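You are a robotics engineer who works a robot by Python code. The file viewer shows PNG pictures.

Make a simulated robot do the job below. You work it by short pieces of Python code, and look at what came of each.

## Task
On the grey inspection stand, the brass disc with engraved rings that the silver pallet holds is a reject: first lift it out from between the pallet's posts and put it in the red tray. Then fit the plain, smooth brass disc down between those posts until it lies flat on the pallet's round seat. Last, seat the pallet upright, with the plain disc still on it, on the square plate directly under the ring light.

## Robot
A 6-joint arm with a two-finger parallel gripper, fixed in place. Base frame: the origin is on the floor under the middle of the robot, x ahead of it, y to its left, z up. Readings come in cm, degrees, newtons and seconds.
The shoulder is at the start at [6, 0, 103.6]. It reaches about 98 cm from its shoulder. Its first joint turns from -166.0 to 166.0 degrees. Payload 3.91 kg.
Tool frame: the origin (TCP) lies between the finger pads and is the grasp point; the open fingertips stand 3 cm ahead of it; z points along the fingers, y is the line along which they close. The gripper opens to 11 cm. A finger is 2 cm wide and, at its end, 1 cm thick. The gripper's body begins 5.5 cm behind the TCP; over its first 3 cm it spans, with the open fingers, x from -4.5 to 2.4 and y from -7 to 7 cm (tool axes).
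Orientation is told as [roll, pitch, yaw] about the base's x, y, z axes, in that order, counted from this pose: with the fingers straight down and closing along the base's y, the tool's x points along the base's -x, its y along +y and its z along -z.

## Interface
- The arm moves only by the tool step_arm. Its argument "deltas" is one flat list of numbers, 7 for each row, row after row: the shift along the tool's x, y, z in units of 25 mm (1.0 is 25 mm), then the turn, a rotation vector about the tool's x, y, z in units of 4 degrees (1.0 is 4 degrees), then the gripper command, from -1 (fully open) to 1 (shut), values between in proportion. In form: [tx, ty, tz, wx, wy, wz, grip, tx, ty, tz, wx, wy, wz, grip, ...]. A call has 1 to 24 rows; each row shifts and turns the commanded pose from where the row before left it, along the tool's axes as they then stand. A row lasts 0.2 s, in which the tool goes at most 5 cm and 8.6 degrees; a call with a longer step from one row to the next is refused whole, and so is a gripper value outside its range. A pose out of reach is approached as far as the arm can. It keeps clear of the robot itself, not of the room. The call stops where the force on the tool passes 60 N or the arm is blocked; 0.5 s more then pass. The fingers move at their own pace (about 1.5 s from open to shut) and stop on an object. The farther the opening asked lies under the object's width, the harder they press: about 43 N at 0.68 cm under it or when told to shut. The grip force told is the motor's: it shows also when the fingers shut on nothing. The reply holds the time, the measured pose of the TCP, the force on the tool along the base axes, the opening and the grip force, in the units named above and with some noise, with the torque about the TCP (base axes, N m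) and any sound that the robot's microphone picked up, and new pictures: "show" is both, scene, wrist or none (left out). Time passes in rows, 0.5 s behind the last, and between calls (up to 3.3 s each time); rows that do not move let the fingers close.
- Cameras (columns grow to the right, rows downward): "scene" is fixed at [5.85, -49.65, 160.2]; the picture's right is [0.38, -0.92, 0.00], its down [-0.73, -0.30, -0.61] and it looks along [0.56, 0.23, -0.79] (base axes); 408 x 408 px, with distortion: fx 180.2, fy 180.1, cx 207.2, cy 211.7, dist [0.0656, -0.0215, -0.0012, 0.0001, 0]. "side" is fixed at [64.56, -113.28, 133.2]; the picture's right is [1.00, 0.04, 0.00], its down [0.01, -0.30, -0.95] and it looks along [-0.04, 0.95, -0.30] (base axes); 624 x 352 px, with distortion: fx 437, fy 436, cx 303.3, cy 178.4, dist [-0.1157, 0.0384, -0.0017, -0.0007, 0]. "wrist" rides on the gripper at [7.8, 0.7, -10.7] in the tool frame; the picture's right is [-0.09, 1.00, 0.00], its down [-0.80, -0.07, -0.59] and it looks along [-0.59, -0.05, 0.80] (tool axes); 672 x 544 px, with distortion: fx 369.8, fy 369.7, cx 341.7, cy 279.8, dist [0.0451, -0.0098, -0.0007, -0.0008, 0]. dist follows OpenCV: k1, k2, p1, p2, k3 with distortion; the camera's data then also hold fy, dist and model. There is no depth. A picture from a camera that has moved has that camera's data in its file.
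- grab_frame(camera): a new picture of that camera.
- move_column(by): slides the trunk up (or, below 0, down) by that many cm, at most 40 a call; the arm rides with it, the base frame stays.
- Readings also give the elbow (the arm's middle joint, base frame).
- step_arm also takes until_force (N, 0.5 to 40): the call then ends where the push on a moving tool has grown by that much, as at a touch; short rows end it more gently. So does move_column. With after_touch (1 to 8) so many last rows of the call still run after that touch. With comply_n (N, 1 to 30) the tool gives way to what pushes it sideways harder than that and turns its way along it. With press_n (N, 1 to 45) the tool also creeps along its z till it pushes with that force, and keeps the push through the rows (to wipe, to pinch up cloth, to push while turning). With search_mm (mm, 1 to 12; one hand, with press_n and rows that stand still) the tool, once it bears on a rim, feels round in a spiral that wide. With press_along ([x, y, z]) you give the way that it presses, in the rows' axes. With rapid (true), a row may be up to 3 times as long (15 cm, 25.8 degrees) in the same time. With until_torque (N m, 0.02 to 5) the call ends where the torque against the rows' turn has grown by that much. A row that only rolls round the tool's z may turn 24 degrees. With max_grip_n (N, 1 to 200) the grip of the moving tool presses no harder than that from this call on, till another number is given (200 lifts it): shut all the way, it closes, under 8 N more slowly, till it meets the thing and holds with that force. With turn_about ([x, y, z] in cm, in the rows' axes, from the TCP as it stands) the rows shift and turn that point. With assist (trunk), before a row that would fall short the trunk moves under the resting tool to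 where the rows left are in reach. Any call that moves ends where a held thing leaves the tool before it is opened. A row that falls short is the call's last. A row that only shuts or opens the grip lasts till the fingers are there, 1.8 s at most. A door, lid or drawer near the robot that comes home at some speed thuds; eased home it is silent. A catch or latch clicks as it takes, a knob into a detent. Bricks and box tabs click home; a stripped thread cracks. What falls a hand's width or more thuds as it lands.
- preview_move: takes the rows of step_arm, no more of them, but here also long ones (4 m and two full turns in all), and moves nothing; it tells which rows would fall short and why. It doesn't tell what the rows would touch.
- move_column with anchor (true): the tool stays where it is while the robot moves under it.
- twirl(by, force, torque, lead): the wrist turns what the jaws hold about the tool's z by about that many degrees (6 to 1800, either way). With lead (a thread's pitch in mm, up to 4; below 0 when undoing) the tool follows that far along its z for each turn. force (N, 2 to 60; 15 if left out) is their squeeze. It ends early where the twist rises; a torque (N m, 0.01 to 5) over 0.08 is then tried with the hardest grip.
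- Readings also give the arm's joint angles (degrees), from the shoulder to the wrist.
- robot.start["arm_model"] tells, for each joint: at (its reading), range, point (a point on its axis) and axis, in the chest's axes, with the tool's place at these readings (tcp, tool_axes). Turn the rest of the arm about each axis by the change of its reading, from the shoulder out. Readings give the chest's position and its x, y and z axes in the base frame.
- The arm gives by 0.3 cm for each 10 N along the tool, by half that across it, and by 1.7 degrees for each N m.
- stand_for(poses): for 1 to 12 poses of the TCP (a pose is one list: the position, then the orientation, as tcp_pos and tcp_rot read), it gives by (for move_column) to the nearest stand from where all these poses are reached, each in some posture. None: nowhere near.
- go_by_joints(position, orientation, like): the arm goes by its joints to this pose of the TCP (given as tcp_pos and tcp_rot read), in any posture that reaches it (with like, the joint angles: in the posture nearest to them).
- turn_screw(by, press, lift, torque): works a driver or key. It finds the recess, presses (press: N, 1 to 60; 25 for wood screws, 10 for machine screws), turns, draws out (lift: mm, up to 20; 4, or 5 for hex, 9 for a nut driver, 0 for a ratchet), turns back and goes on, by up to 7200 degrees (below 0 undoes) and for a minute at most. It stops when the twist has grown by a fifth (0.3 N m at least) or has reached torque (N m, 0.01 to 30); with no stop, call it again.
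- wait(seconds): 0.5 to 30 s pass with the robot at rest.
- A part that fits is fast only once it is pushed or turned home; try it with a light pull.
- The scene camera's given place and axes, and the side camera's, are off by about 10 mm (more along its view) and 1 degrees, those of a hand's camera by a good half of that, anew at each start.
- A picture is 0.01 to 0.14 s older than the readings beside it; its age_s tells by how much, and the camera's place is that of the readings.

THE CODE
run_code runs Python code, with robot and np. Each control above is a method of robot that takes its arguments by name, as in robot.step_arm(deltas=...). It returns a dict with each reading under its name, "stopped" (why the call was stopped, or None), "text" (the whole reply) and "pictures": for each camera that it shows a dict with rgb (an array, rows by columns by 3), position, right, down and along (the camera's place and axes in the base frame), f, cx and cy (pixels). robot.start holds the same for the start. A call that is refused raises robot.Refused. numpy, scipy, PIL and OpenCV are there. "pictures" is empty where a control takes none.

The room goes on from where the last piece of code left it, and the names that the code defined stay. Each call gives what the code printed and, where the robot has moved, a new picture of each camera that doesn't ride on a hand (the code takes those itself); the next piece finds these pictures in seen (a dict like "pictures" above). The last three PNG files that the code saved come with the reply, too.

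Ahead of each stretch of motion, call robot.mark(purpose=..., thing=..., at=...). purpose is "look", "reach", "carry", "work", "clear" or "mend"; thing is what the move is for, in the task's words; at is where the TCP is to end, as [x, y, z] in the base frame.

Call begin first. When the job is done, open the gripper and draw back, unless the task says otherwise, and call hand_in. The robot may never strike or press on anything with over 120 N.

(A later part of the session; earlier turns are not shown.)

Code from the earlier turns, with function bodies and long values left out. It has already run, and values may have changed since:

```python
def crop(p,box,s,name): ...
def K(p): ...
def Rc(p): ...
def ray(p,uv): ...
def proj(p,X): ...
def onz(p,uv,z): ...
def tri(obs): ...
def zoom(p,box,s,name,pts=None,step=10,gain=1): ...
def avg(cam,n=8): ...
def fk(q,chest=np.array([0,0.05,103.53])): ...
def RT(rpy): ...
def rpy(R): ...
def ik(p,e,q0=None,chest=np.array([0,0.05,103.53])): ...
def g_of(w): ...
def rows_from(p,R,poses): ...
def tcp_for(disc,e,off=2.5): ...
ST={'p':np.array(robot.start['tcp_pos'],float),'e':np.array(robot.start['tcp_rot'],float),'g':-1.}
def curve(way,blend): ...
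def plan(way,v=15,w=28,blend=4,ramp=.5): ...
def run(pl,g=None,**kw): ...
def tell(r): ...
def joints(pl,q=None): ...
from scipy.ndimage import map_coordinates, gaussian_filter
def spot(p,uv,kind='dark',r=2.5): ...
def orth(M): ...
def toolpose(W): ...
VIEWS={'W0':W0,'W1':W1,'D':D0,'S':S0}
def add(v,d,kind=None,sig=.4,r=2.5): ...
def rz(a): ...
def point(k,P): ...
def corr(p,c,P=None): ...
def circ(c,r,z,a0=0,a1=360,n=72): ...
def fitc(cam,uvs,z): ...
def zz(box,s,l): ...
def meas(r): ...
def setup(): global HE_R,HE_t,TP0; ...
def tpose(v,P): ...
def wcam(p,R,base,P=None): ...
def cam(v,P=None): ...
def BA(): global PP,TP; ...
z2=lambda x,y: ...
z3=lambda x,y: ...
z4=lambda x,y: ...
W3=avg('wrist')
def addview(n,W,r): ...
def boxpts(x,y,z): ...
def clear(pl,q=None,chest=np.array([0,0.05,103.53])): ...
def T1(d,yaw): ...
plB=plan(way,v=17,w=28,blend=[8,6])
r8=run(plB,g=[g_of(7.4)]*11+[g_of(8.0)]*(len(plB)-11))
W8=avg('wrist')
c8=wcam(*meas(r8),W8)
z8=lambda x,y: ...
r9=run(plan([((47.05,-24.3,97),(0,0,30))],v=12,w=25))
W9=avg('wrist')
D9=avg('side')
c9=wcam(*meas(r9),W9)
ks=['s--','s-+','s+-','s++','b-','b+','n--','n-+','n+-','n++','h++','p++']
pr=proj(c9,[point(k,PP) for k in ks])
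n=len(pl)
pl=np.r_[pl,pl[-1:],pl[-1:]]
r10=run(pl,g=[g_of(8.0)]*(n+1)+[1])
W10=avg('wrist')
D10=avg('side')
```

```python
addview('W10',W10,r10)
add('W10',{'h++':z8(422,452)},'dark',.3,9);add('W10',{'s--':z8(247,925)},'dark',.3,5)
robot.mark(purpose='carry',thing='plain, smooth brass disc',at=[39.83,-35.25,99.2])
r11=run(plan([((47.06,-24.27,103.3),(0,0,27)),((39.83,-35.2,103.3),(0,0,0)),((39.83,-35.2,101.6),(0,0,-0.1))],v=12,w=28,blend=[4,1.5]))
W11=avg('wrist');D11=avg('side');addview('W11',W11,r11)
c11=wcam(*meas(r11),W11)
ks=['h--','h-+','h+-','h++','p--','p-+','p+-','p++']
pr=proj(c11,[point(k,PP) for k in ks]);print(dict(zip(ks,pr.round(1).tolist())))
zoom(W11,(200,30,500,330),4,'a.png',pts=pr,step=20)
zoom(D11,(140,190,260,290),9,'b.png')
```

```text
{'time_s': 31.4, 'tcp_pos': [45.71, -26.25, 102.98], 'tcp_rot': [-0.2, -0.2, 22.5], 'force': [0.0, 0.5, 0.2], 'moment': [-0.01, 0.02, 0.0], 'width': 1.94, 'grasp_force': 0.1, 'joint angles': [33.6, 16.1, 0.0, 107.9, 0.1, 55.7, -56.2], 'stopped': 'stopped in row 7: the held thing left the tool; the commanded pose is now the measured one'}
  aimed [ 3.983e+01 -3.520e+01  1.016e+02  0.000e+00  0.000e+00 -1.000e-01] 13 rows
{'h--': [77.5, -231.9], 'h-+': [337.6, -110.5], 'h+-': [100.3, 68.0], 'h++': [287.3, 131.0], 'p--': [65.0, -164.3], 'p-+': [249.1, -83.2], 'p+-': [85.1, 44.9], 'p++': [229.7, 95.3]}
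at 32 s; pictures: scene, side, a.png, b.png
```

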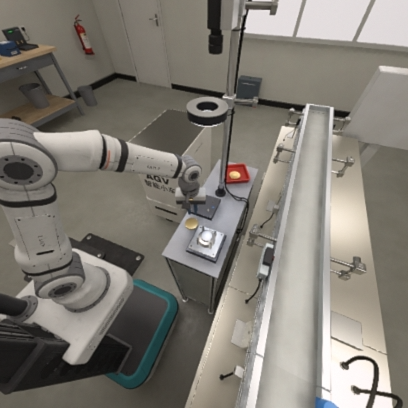

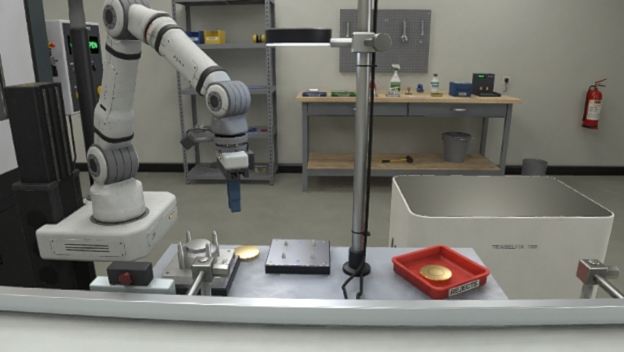

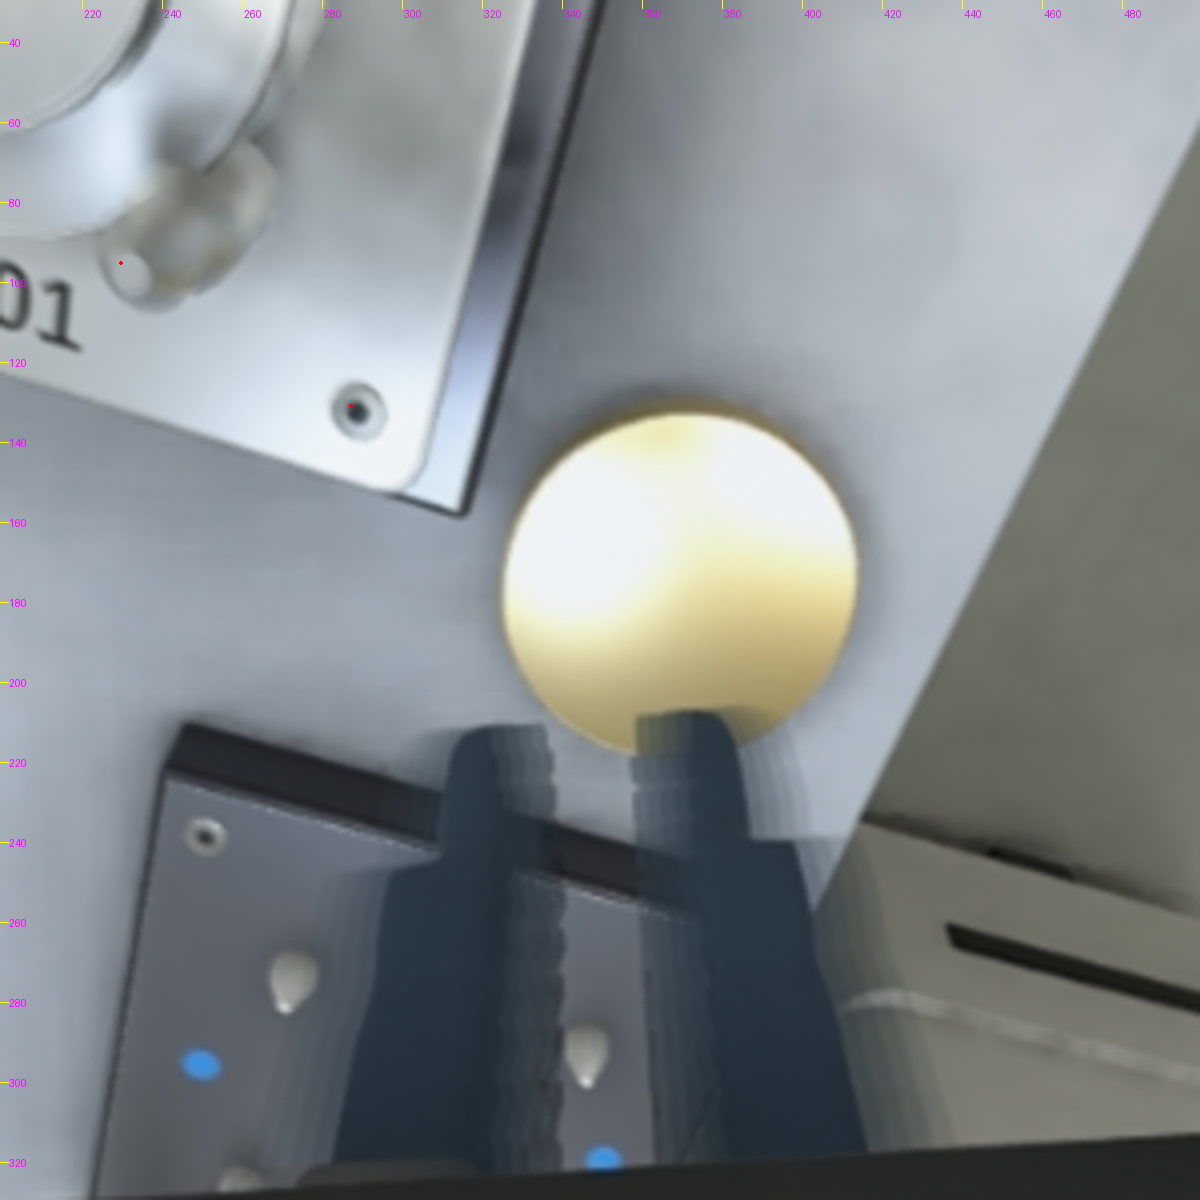

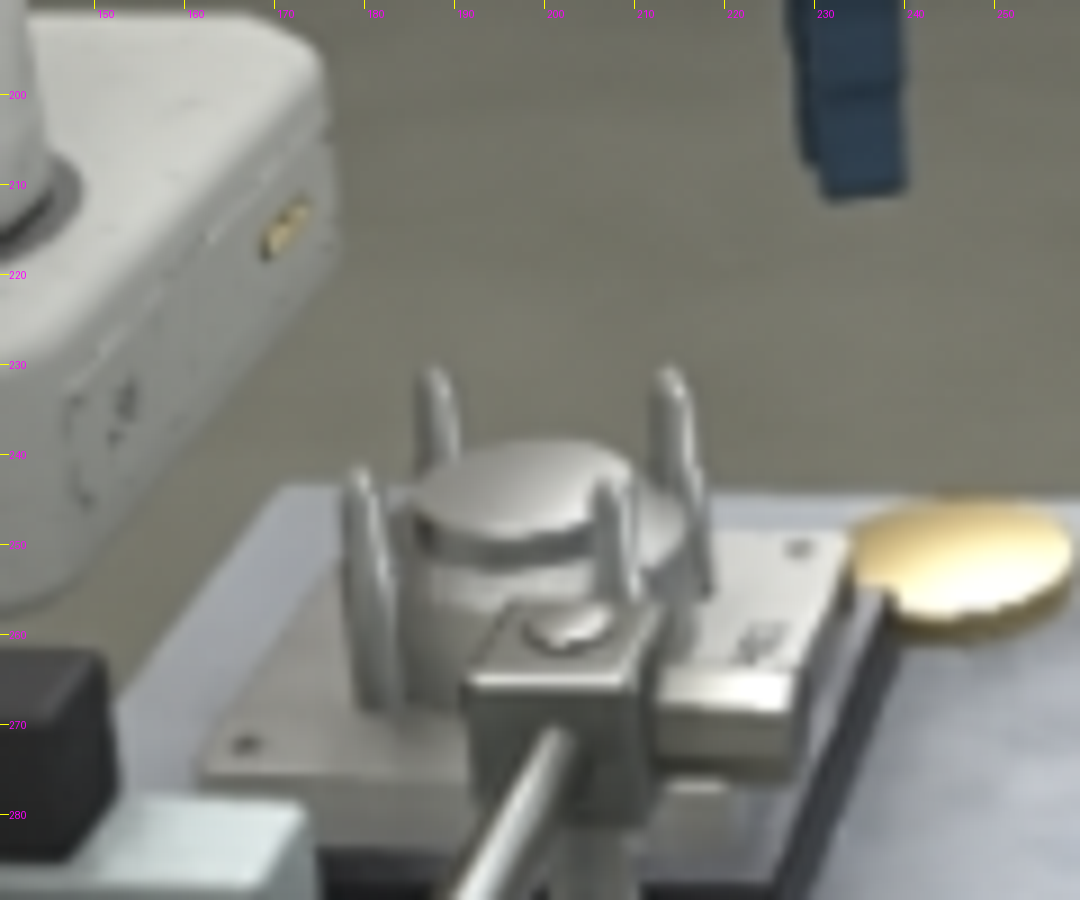

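```python
print(r11['text']);print(r10['text'])
W11=avg('wrist');addview('W11',W11,r11)
z11=lambda x,y:zz((200,30),4,[(x,y)])[0]
add('W11',{'h++':z11(357,411),'s--':z11(206,837)},'dark',.3,4);add('W11',{'b-':z11(201,1064)},'blue',.3,7);add('W11',{'p++':z11(130,271)},None,.6)
BA()
def brass_edge(W,c,cen,z,r=3.16,angs=range(0,360,10),span=.35):
    a=gaussian_filter(W['rgb'].astype(float),(.6,.6,0));out=[]
    for t in np.radians(list(angs)):
        rr=np.linspace(r-span,r+span,57);X=np.c_[cen[0]+rr*np.cos(t),cen[1]+rr*np.sin(t),np.full(57,z)];uv=proj(c,X)
        v=np.array([map_coordinates(a[...,k],[uv[:,1],uv[:,0]],order=3,prefilter=False) for k in range(3)])
        out.append(uv[np.argmax(np.linalg.norm(np.gradient(v,axis=1),axis=0))])
    return np.array(out)
for v in ('W9','W10','W11','W1','W2'):
    e=brass_edge(VIEWS[v],cam(v),(47.05,-24.3),89.02);print(v,[(z,fitc(cam(v),e,z)[0].tolist()) for z in (88.8,89,89.2)])
e=brass_edge(W11,cam('W11'),(47.05,-24.3),89.02)
zoom(W11,(280,100,460,280),6,'a.png',pts=e)
zoom(D10,(215,225,275,275),18,'b.png',step=5)
zoom(W3,(455,80,595,180),8,'c.png')
```

```text
time_s: 31.4
tcp_pos: [45.71, -26.25, 102.98]
tcp_rot: [-0.2, -0.2, 22.5]
force: [0.0, 0.5, 0.2]
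moment: [-0.01, 0.02, 0.0]
width: 1.94
grasp_force: 0.1
joint angles: [33.6, 16.1, 0.0, 107.9, 0.1, 55.7, -56.2]
elbow: [18.39, -8.24, 140.99]
joints allow a turn about the tool's z of: [220.0, -110.0]
trunk travel left (down, up): [-46.1, 14.9]
chest position: [0.06, 0.08, 103.56]
chest axes: [[1.0, 0.0, -0.0002], [0.0, 1.0, -0.0002], [0.0002, 0.0002, 1.0]]
stopped in row 7: the held thing left the tool; the commanded pose is now the measured one
time_s: 29.5
tcp_pos: [47.08, -24.32, 91.4]
tcp_rot: [0.0, 0.1, 30.2]
force: [-0.5, 0.1, 1.0]
mean force: [-0.06, 0.17, 0.05]
moment: [0.0, -0.03, 0.0]
width: 6.29
grasp_force: 42.8
joint angles: [30.7, 26.4, 0.0, 113.8, 0.0, 39.9, -60.8]
elbow: [23.97, -10.95, 137.77]
joints allow a turn about the tool's z of: [230.0, -110.0]
trunk travel left (down, up): [-46.2, 14.8]
chest position: [0.05, 0.06, 103.56]
chest axes: [[1.0, 0.0, -0.0001], [0.0, 1.0, 0.0], [0.0001, 0.0, 1.0]]
px=39.81±0.04 py=-35.24±0.03 pa=0.02±0.14 hx=5.00±0.01 hy=4.99±0.01 hz=91.99±0.07 qx=2.74±0.01 qy=2.74±0.01 qz=97.40±0.07 tx=59.36±0.05 ty=-26.14±0.04 ta=0.01±0.13 sx=5.58±0.02 sy=5.29±0.01 tz=90.13±0.08 sdz=0.03±0.02 by=4.49±0.01 nx=3.09±0.02 ny=3.09±0.01 nz=1.33±0.02 fz=3.04±0.08 fw=0.96±0.02 fo=0.10±0.02 w0=-0.22±0.04 w1=0.55±0.05 w2=-0.91±0.07 w3=0.20±0.09 w4=-0.25±0.11 w5=-0.28±0.09 d0=-0.14±0.45 d1=0.17±0.41 d2=0.59±0.24 d3=0.55±0.24 d4=-0.20±0.27 d5=0.23±0.15 s0=0.20±0.48 s1=-0.16±0.53 s2=-1.34±0.33 s3=-0.12±0.37 s4=-0.11±0.34 s5=0.17±0.27
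rms 0.4014900502597607
W0 [0.01, 0.01, 0.0, 0.02, -0.05, 0.04] [ 47.27 -13.51 126.47] [ 0.01 -0.02  0.04]
W1 [0.03, 0.01, 0.05, 0.01, 0.01, 0.01] [ 37.49 -31.16 110.96] [ -0.09 -11.98   0.39]
W2 [0.01, 0.07, -0.0, -0.05, 0.02, -0.0] [ 36.55 -35.24 103.29] [ 2.000e-02 -4.212e+01  3.600e-01]
W3 [-0.0, -0.02, -0.03, -0.01, -0.06, 0.07] [ 38.41 -35.25  98.62] [  0.25 -42.08  -0.18]
W8 [-0.06, 0.03, -0.01, 0.02, 0.04, -0.04] [ 55.45 -21.03 100.98] [ -0.16 -11.17  16.17]
W9 [0.03, -0.03, 0.01, -0.01, 0.0, 0.01] [ 47.07 -24.35  97.04] [-2.000e-02  1.000e-02  3.021e+01]
W10 [-0.02, -0.02, 0.0, -0.0, -0.01, -0.02] [ 47.08 -24.32  91.29] [1.000e-02 3.000e-02 3.016e+01]
W11 [-0.0, -0.05, -0.02, -0.08, 0.05, -0.09] [ 45.67 -26.34 102.9 ] [-0.28 -0.14 22.39]
W9 [(88.8, [47.147, -24.228, 3.166]), (89, [47.075, -24.265, 3.135]), (89.2, [47.003, -24.303, 3.103])]
W10 [(88.8, [47.207, -24.258, 3.188]), (89, [47.105, -24.309, 3.143]), (89.2, [47.003, -24.36, 3.098])]
W11 [(88.8, [47.145, -24.243, 3.166]), (89, [47.075, -24.279, 3.142]), (89.2, [47.004, -24.315, 3.117])]
W1 [(88.8, [47.139, -24.222, 3.178]), (89, [47.014, -24.263, 3.158]), (89.2, [46.89, -24.303, 3.138])]
W2 [(88.8, [47.263, -24.204, 3.169]), (89, [46.988, -24.324, 3.134]), (89.2, [46.713, -24.443, 3.098])]
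at 32 s; pictures: a.png, b.png, c.png
```

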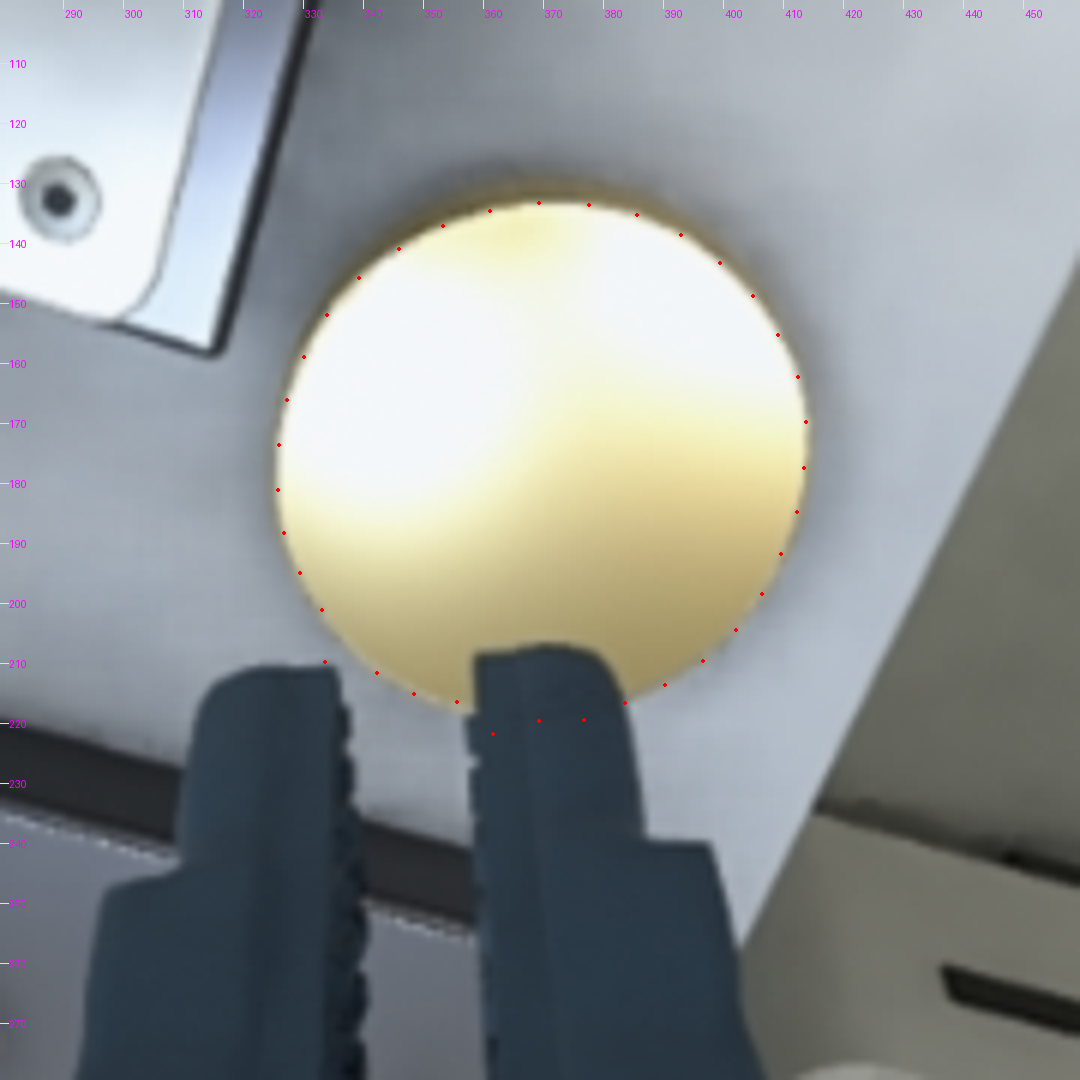

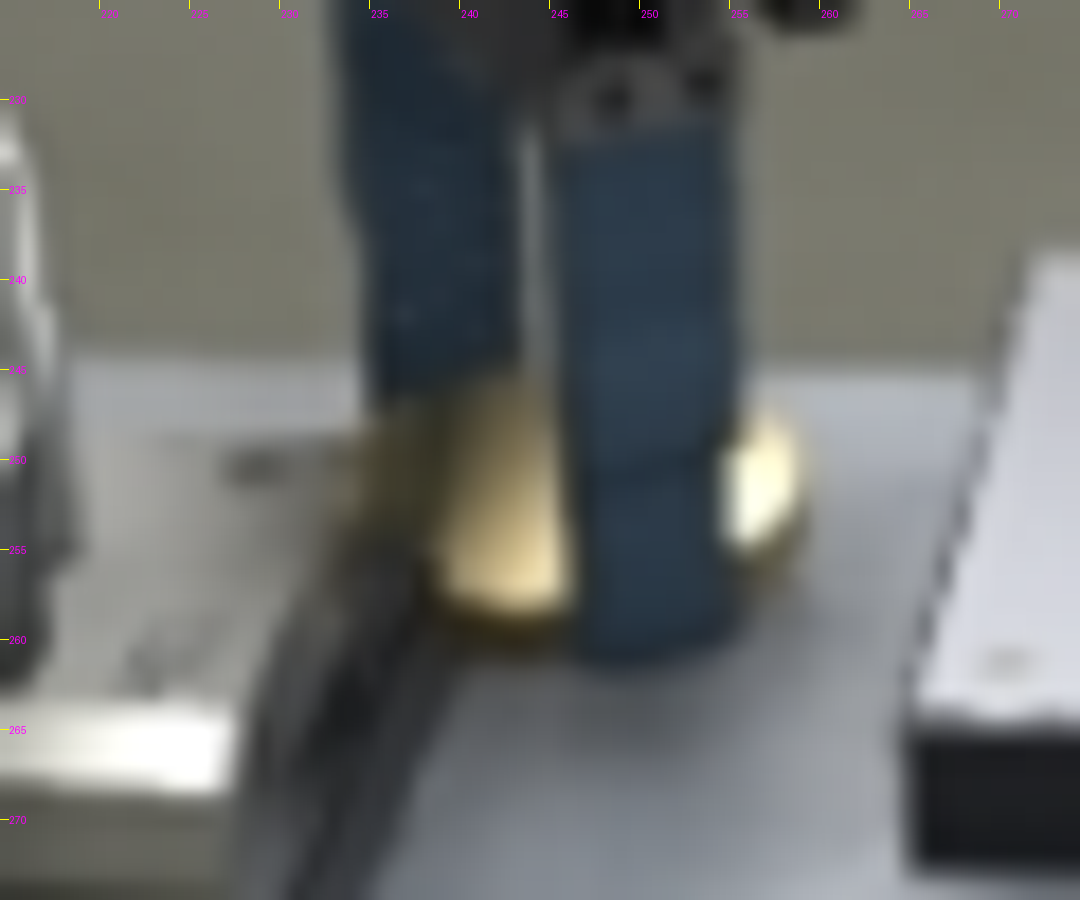

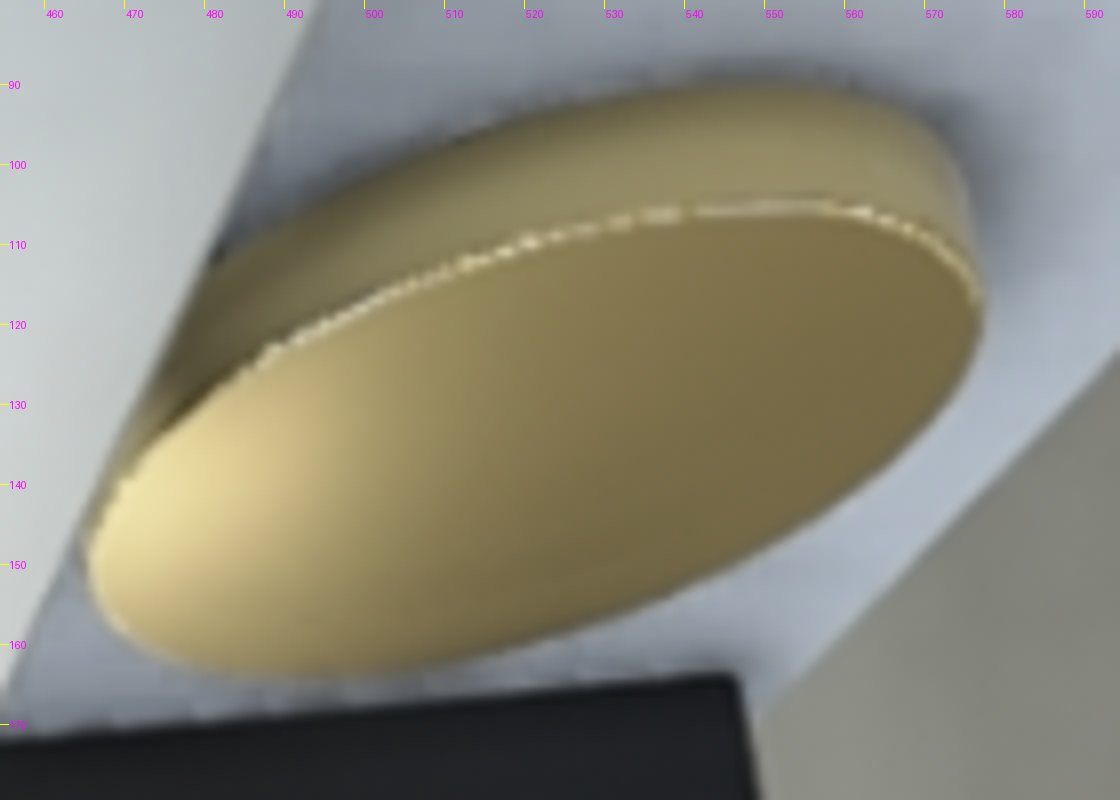

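```python
p,R=tpose('W11',PP);ST['p']=(p+meas(r11)[0])/2;ST['e']=rpy(meas(r11)[1])
robot.mark(purpose='mend',thing='plain, smooth brass disc',at=[47.08,-24.28,91.1])
r12=run(plan([((47.07,-24.26,97),(0,0,30)),((47.07,-24.26,93),(0,0,30))],v=8,blend=3),g=g_of(8.0))
W12=avg('wrist');c12=wcam(*meas(r12),W12);print(meas(r12)[0],rpy(meas(r12)[1]))
e=brass_edge(W12,c12,(47.05,-24.3),89.02);print(fitc(c12,e,89))
zoom(W12,(60,0,500,330),3,'a.png',step=20,pts=e)
```

```text
{'time_s': 33.7, 'tcp_pos': [47.03, -24.25, 92.91], 'tcp_rot': [-0.1, 0.1, 30.0], 'force': [0.4, 0.3, 0.9], 'moment': [0.01, 0.02, -0.02], 'width': 7.97, 'grasp_force': 0.1, 'joint angles': [30.6, 24.6, 0.0, 113.2, -0.1, 42.1, -60.5], 'stopped': None}
  aimed [ 47.07 -24.26  93.     0.     0.    30.  ] 9 rows
[ 47.08911935 -24.26815124  92.9561768 ] [-0.11004343  0.05462123 29.98565404]
(array([ 47.057, -24.313,   3.131]), np.float64(0.049))
at 34 s; pictures: scene, side, a.png
```

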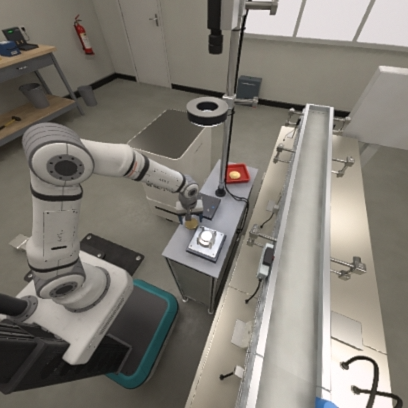

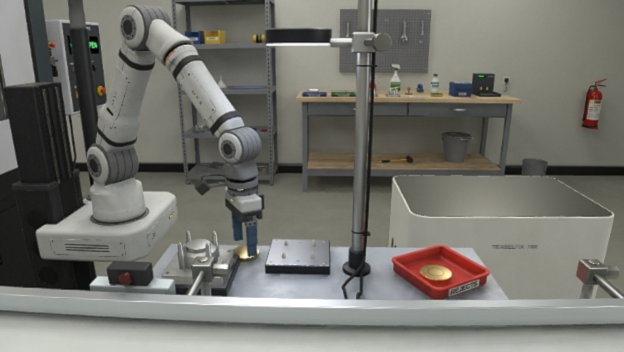

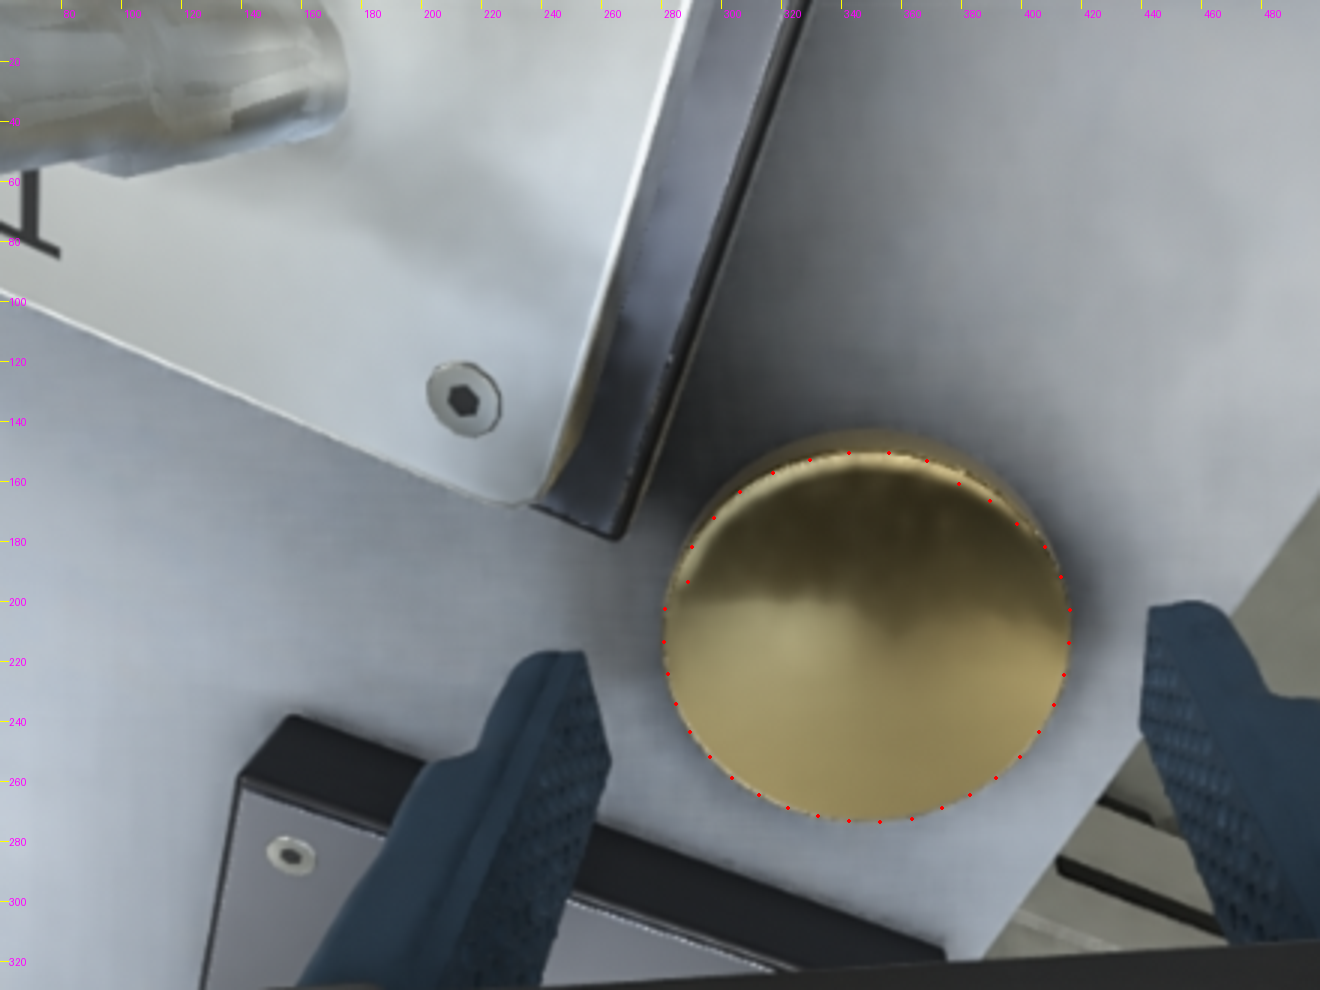

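```python
robot.mark(purpose='mend',thing='plain, smooth brass disc',at=[47.07,-24.27,91.1])
zs=np.r_[92.7,92.3,91.9,91.6,np.arange(91.4,90.3,-.12)]
r13=run(np.array([[47.06,-24.28,z,0,0,30] for z in zs]),until_force=2.5)
print(r13['text'],meas(r13)[0])
W13=avg('wrist');D13=avg('side')
zoom(W13,(60,0,500,330),3,'a.png',step=20)
zoom(D13,(215,225,275,275),18,'b.png',step=5)
```

```text
{'time_s': 36.3, 'tcp_pos': [47.15, -24.23, 90.96], 'tcp_rot': [-0.1, 0.1, 30.0], 'force': [-0.4, 0.6, 0.4], 'moment': [0.02, 0.04, 0.02], 'width': 7.97, 'grasp_force': 0.1, 'joint angles': [30.6, 26.6, 0.0, 114.1, 0.0, 39.4, -60.6], 'stopped': "stopped in row 11: the force on the tool changed by as much as was asked; the commanded pose now lies on the row's line, as far along as the tool got"}
  aimed [ 47.06 -24.28  90.32   0.     0.    30.  ] 14 rows
time_s: 36.3
tcp_pos: [47.15, -24.23, 90.96]
tcp_rot: [-0.1, 0.1, 30.0]
force: [-0.4, 0.6, 0.4]
moment: [0.02, 0.04, 0.02]
width: 7.97
grasp_force: 0.1
joint angles: [30.6, 26.6, 0.0, 114.1, 0.0, 39.4, -60.6]
elbow: [24.29, -10.64, 137.54]
joints allow a turn about the tool's z of: [230.0, -110.0]
trunk travel left (down, up): [-46.1, 14.9]
chest position: [0.05, 0.06, 103.56]
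chest axes: [[1.0, 0.0, -0.0001], [0.0, 1.0, 0.0], [0.0001, 0.0, 1.0]]
stopped in row 11: the force on the tool changed by as much as was asked; the commanded pose now lies on the row's line, as far along as the tool got [ 47.08494061 -24.20629817  90.9364094 ]
at 36 s; pictures: scene, side, a.png, b.png
```

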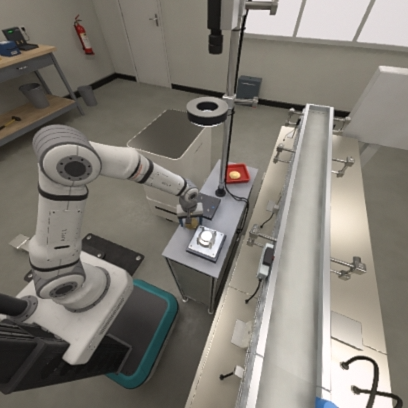

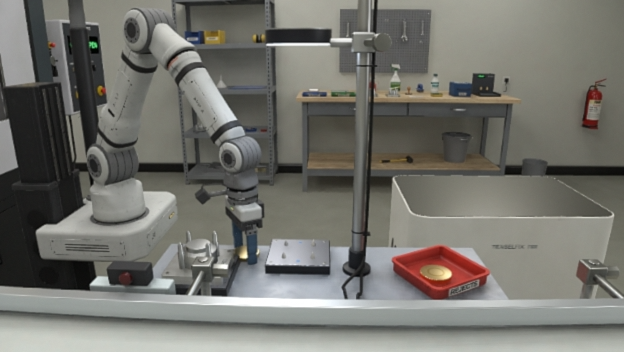

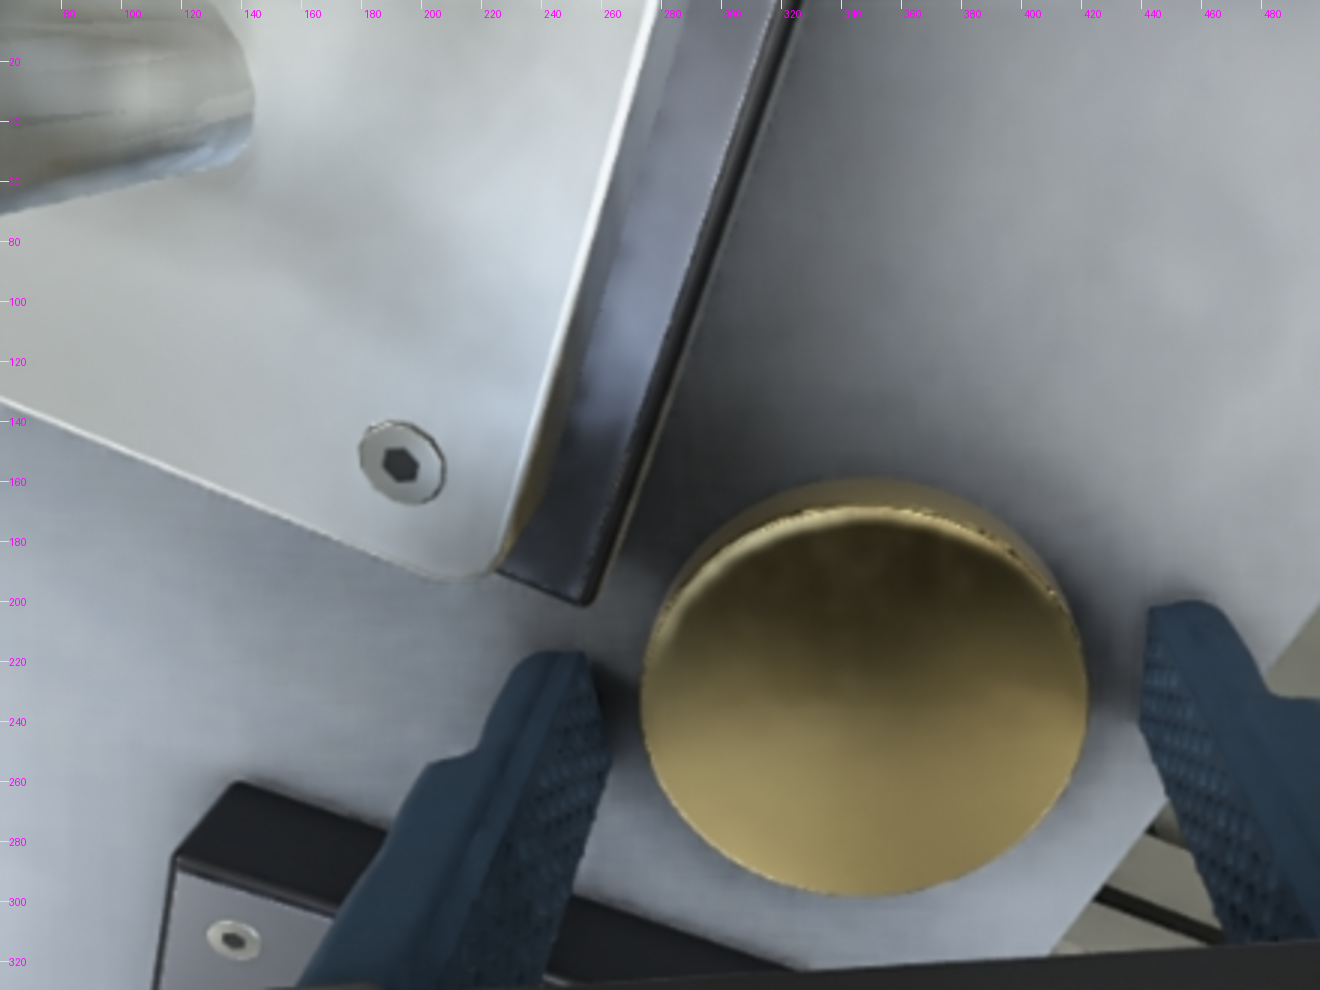

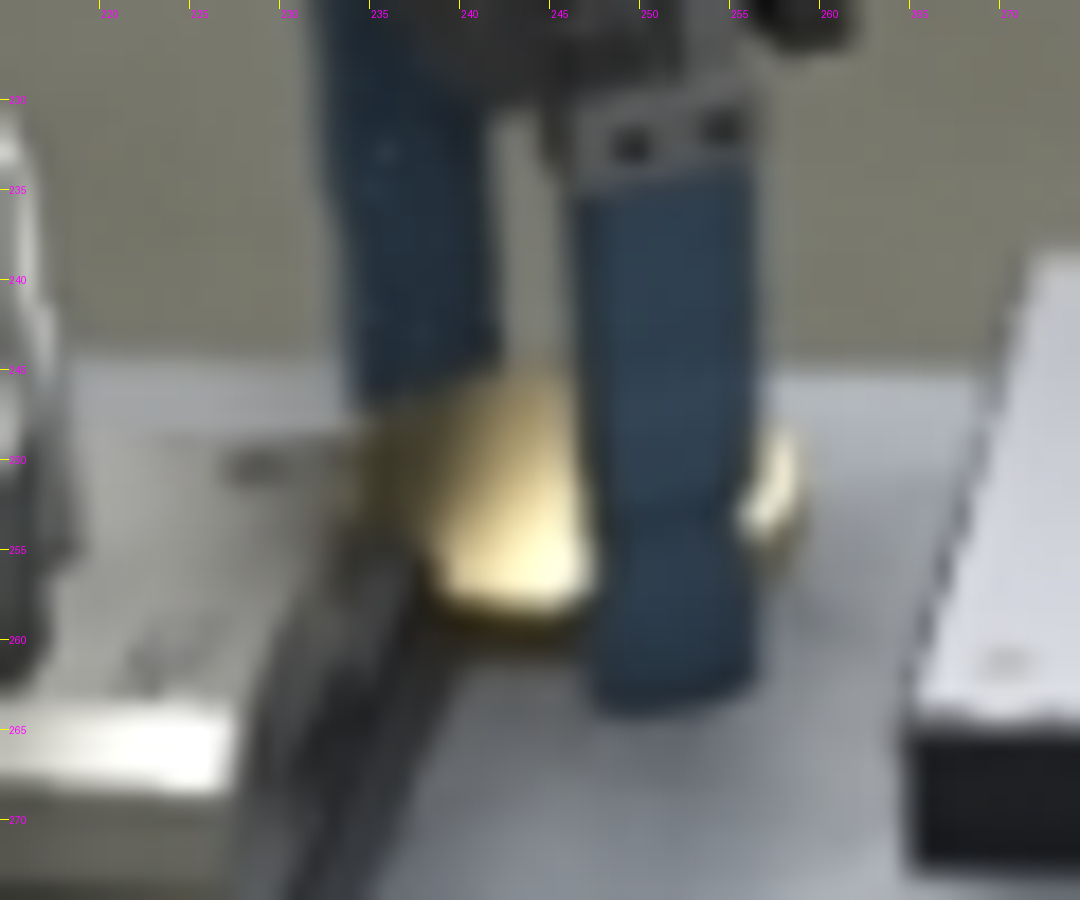

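```python
ST['p']=np.array([47.08,-24.25,90.95]);ST['e']=np.array([0,0,30.])
robot.mark(purpose='mend',thing='plain, smooth brass disc',at=[47.08,-24.25,90.98])
x=[47.07,-24.28,90.98,0,0,30]
r14=run(np.array([x,x,x]),g=[g_of(8.0),1,1]);print(r14.get('mean force'))
W14=avg('wrist')
if 6.1<r14['width']<6.5 and r14['grasp_force']>30:
    robot.mark(purpose='carry',thing='plain, smooth brass disc',at=[39.81,-35.24,98.95])
    r15=run(np.array([[47.07,-24.28,90.98+d,0,0,30] for d in (.1,.3,.55,.85,1.15,1.4,1.5)]),until_force=15)
    print(r15['text'])
W15=avg('wrist');D15=avg('side')
zoom(W14,(200,100,500,330),3,'a.png',step=20)
zoom(W15,(200,100,500,330),3,'b.png',step=20)
zoom(D15,(215,225,275,275),18,'c.png',step=5)
```

```text
{'time_s': 37.6, 'tcp_pos': [47.0, -24.24, 91.01], 'tcp_rot': [-0.1, 0.1, 30.0], 'force': [0.1, 0.2, 0.5], 'moment': [0.01, -0.01, -0.03], 'width': 6.31, 'grasp_force': 42.8, 'joint angles': [30.7, 26.5, 0.0, 114.1, 0.0, 39.4, -60.7], 'stopped': None}
  aimed [ 47.07 -24.28  90.98   0.     0.    30.  ] 3 rows
[-0.01, 0.11, 0.41]
{'time_s': 39.4, 'tcp_pos': [46.9, -24.42, 92.53], 'tcp_rot': [-0.1, 0.1, 30.0], 'force': [0.0, 0.2, -2.5], 'moment': [0.0, 0.0, 0.03], 'width': 6.31, 'grasp_force': 42.8, 'joint angles': [30.8, 25.1, 0.0, 113.4, 0.0, 41.5, -60.8], 'stopped': None}
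  aimed [ 47.07 -24.28  92.48   0.     0.    30.  ] 7 rows
time_s: 39.4
tcp_pos: [46.9, -24.42, 92.53]
tcp_rot: [-0.1, 0.1, 30.0]
force: [0.0, 0.2, -2.5]
moment: [0.0, 0.0, 0.03]
width: 6.31
grasp_force: 42.8
joint angles: [30.8, 25.1, 0.0, 113.4, 0.0, 41.5, -60.8]
elbow: [23.53, -10.13, 138.31]
joints allow a turn about the tool's z of: [230.0, -110.0]
trunk travel left (down, up): [-46.1, 14.9]
chest position: [0.06, 0.05, 103.56]
chest axes: [[1.0, 0.0, -0.0002], [0.0, 1.0, 0.0001], [0.0002, -0.0001, 1.0]]
at 39 s; pictures: scene, side, a.png, b.png, c.png
```

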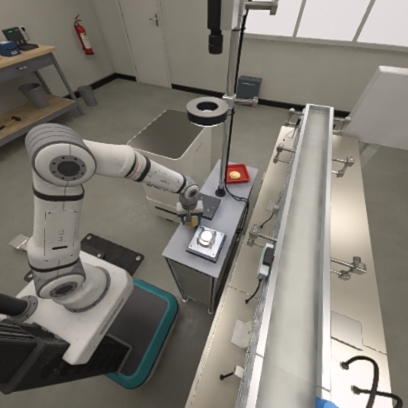

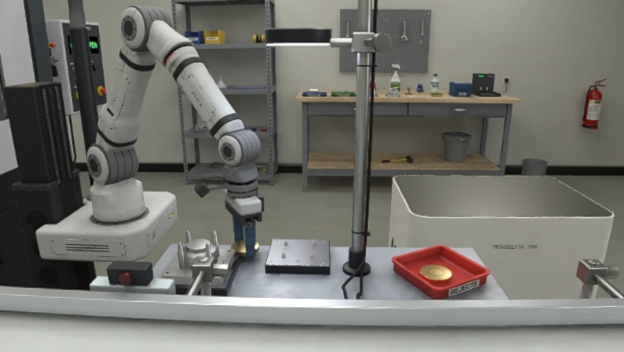

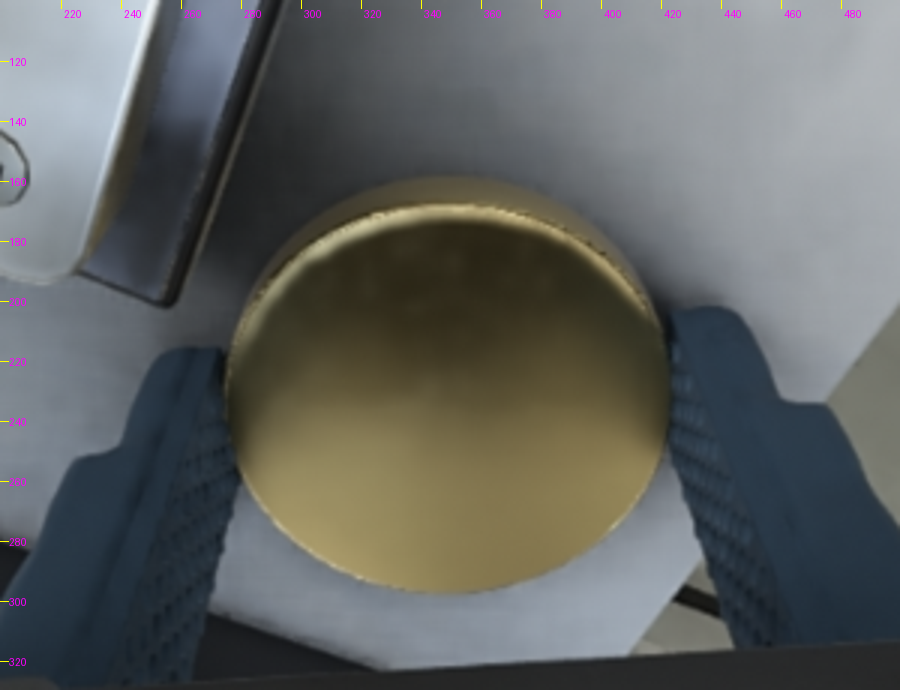

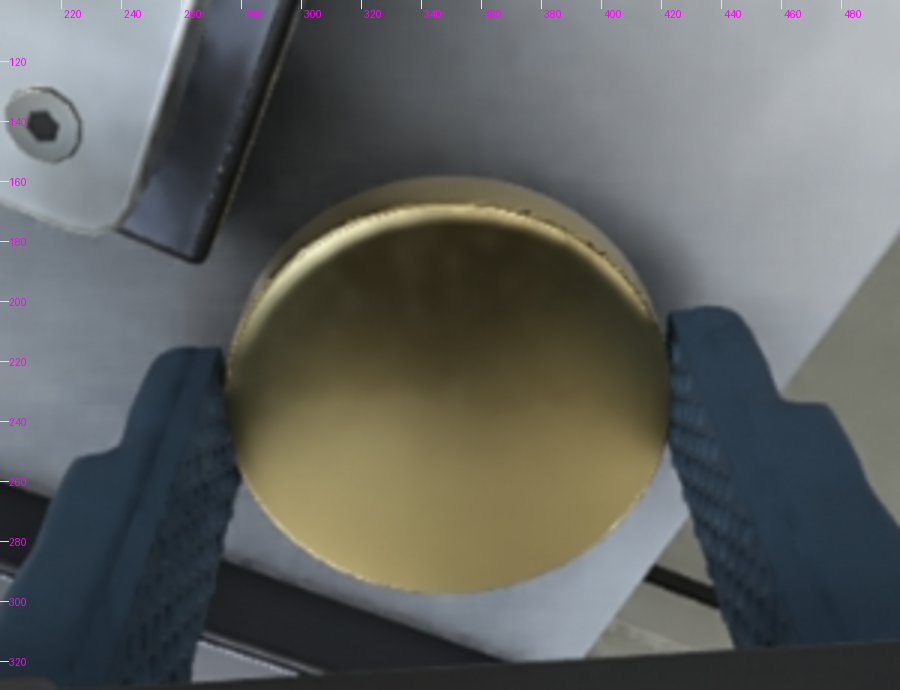

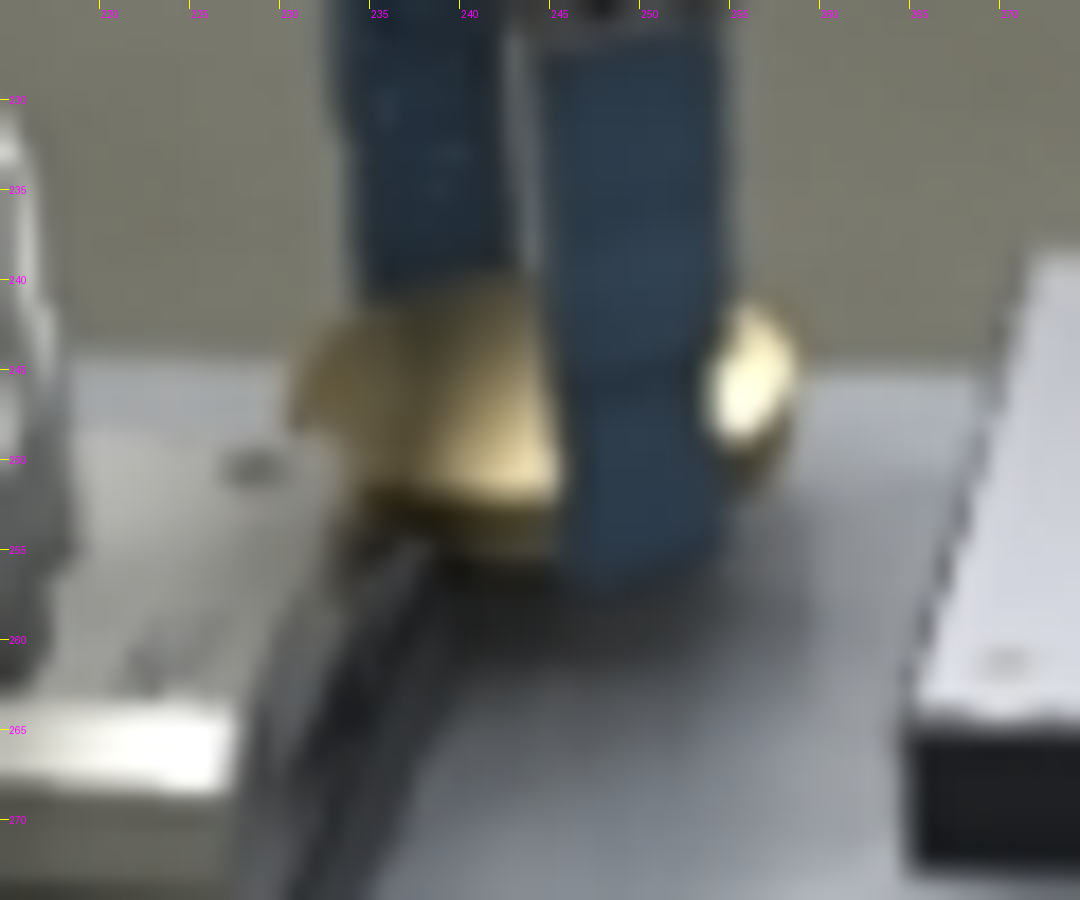

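```python
robot.mark(purpose='carry',thing='plain, smooth brass disc',at=[39.81,-35.24,98.95])
r16=run(plan([((47.07,-24.28,103),(0,0,27)),((39.83,-35.2,103),(0,0,0)),((39.83,-35.2,101.3),(0,0,0))],v=8,w=20,blend=[4,1.5],ramp=.8))
W16=avg('wrist');D16=avg('side');addview('W16',W16,r16)
c16=wcam(*meas(r16),W16)
ks=['h--','h-+','h+-','h++','p--','p-+','p+-','p++']
pr=proj(c16,[point(k,PP) for k in ks]);print(dict(zip(ks,pr.round(1).tolist())))
zoom(W16,(200,30,500,330),4,'a.png',pts=pr,step=20)
zoom(D16,(140,190,260,290),9,'b.png')
```

```text
{'time_s': 43.7, 'tcp_pos': [39.76, -35.33, 101.34], 'tcp_rot': [0.0, 0.0, 0.3], 'force': [0.0, 0.4, -2.9], 'moment': [-0.03, 0.0, -0.01], 'width': 6.31, 'grasp_force': 42.6, 'joint angles': [46.3, 18.8, 0.0, 106.7, 0.0, 54.4, -46.6], 'stopped': None}
  aimed [ 39.83 -35.2  101.3    0.     0.     0.  ] 19 rows
{'h--': [243.2, 88.9], 'h-+': [442.7, 70.3], 'h+-': [279.8, 255.5], 'h++': [429.9, 245.4], 'p--': [280.9, 167.4], 'p-+': [410.5, 156.9], 'p+-': [300.2, 272.3], 'p++': [407.3, 265.4]}
at 44 s; pictures: scene, side, a.png, b.png
```

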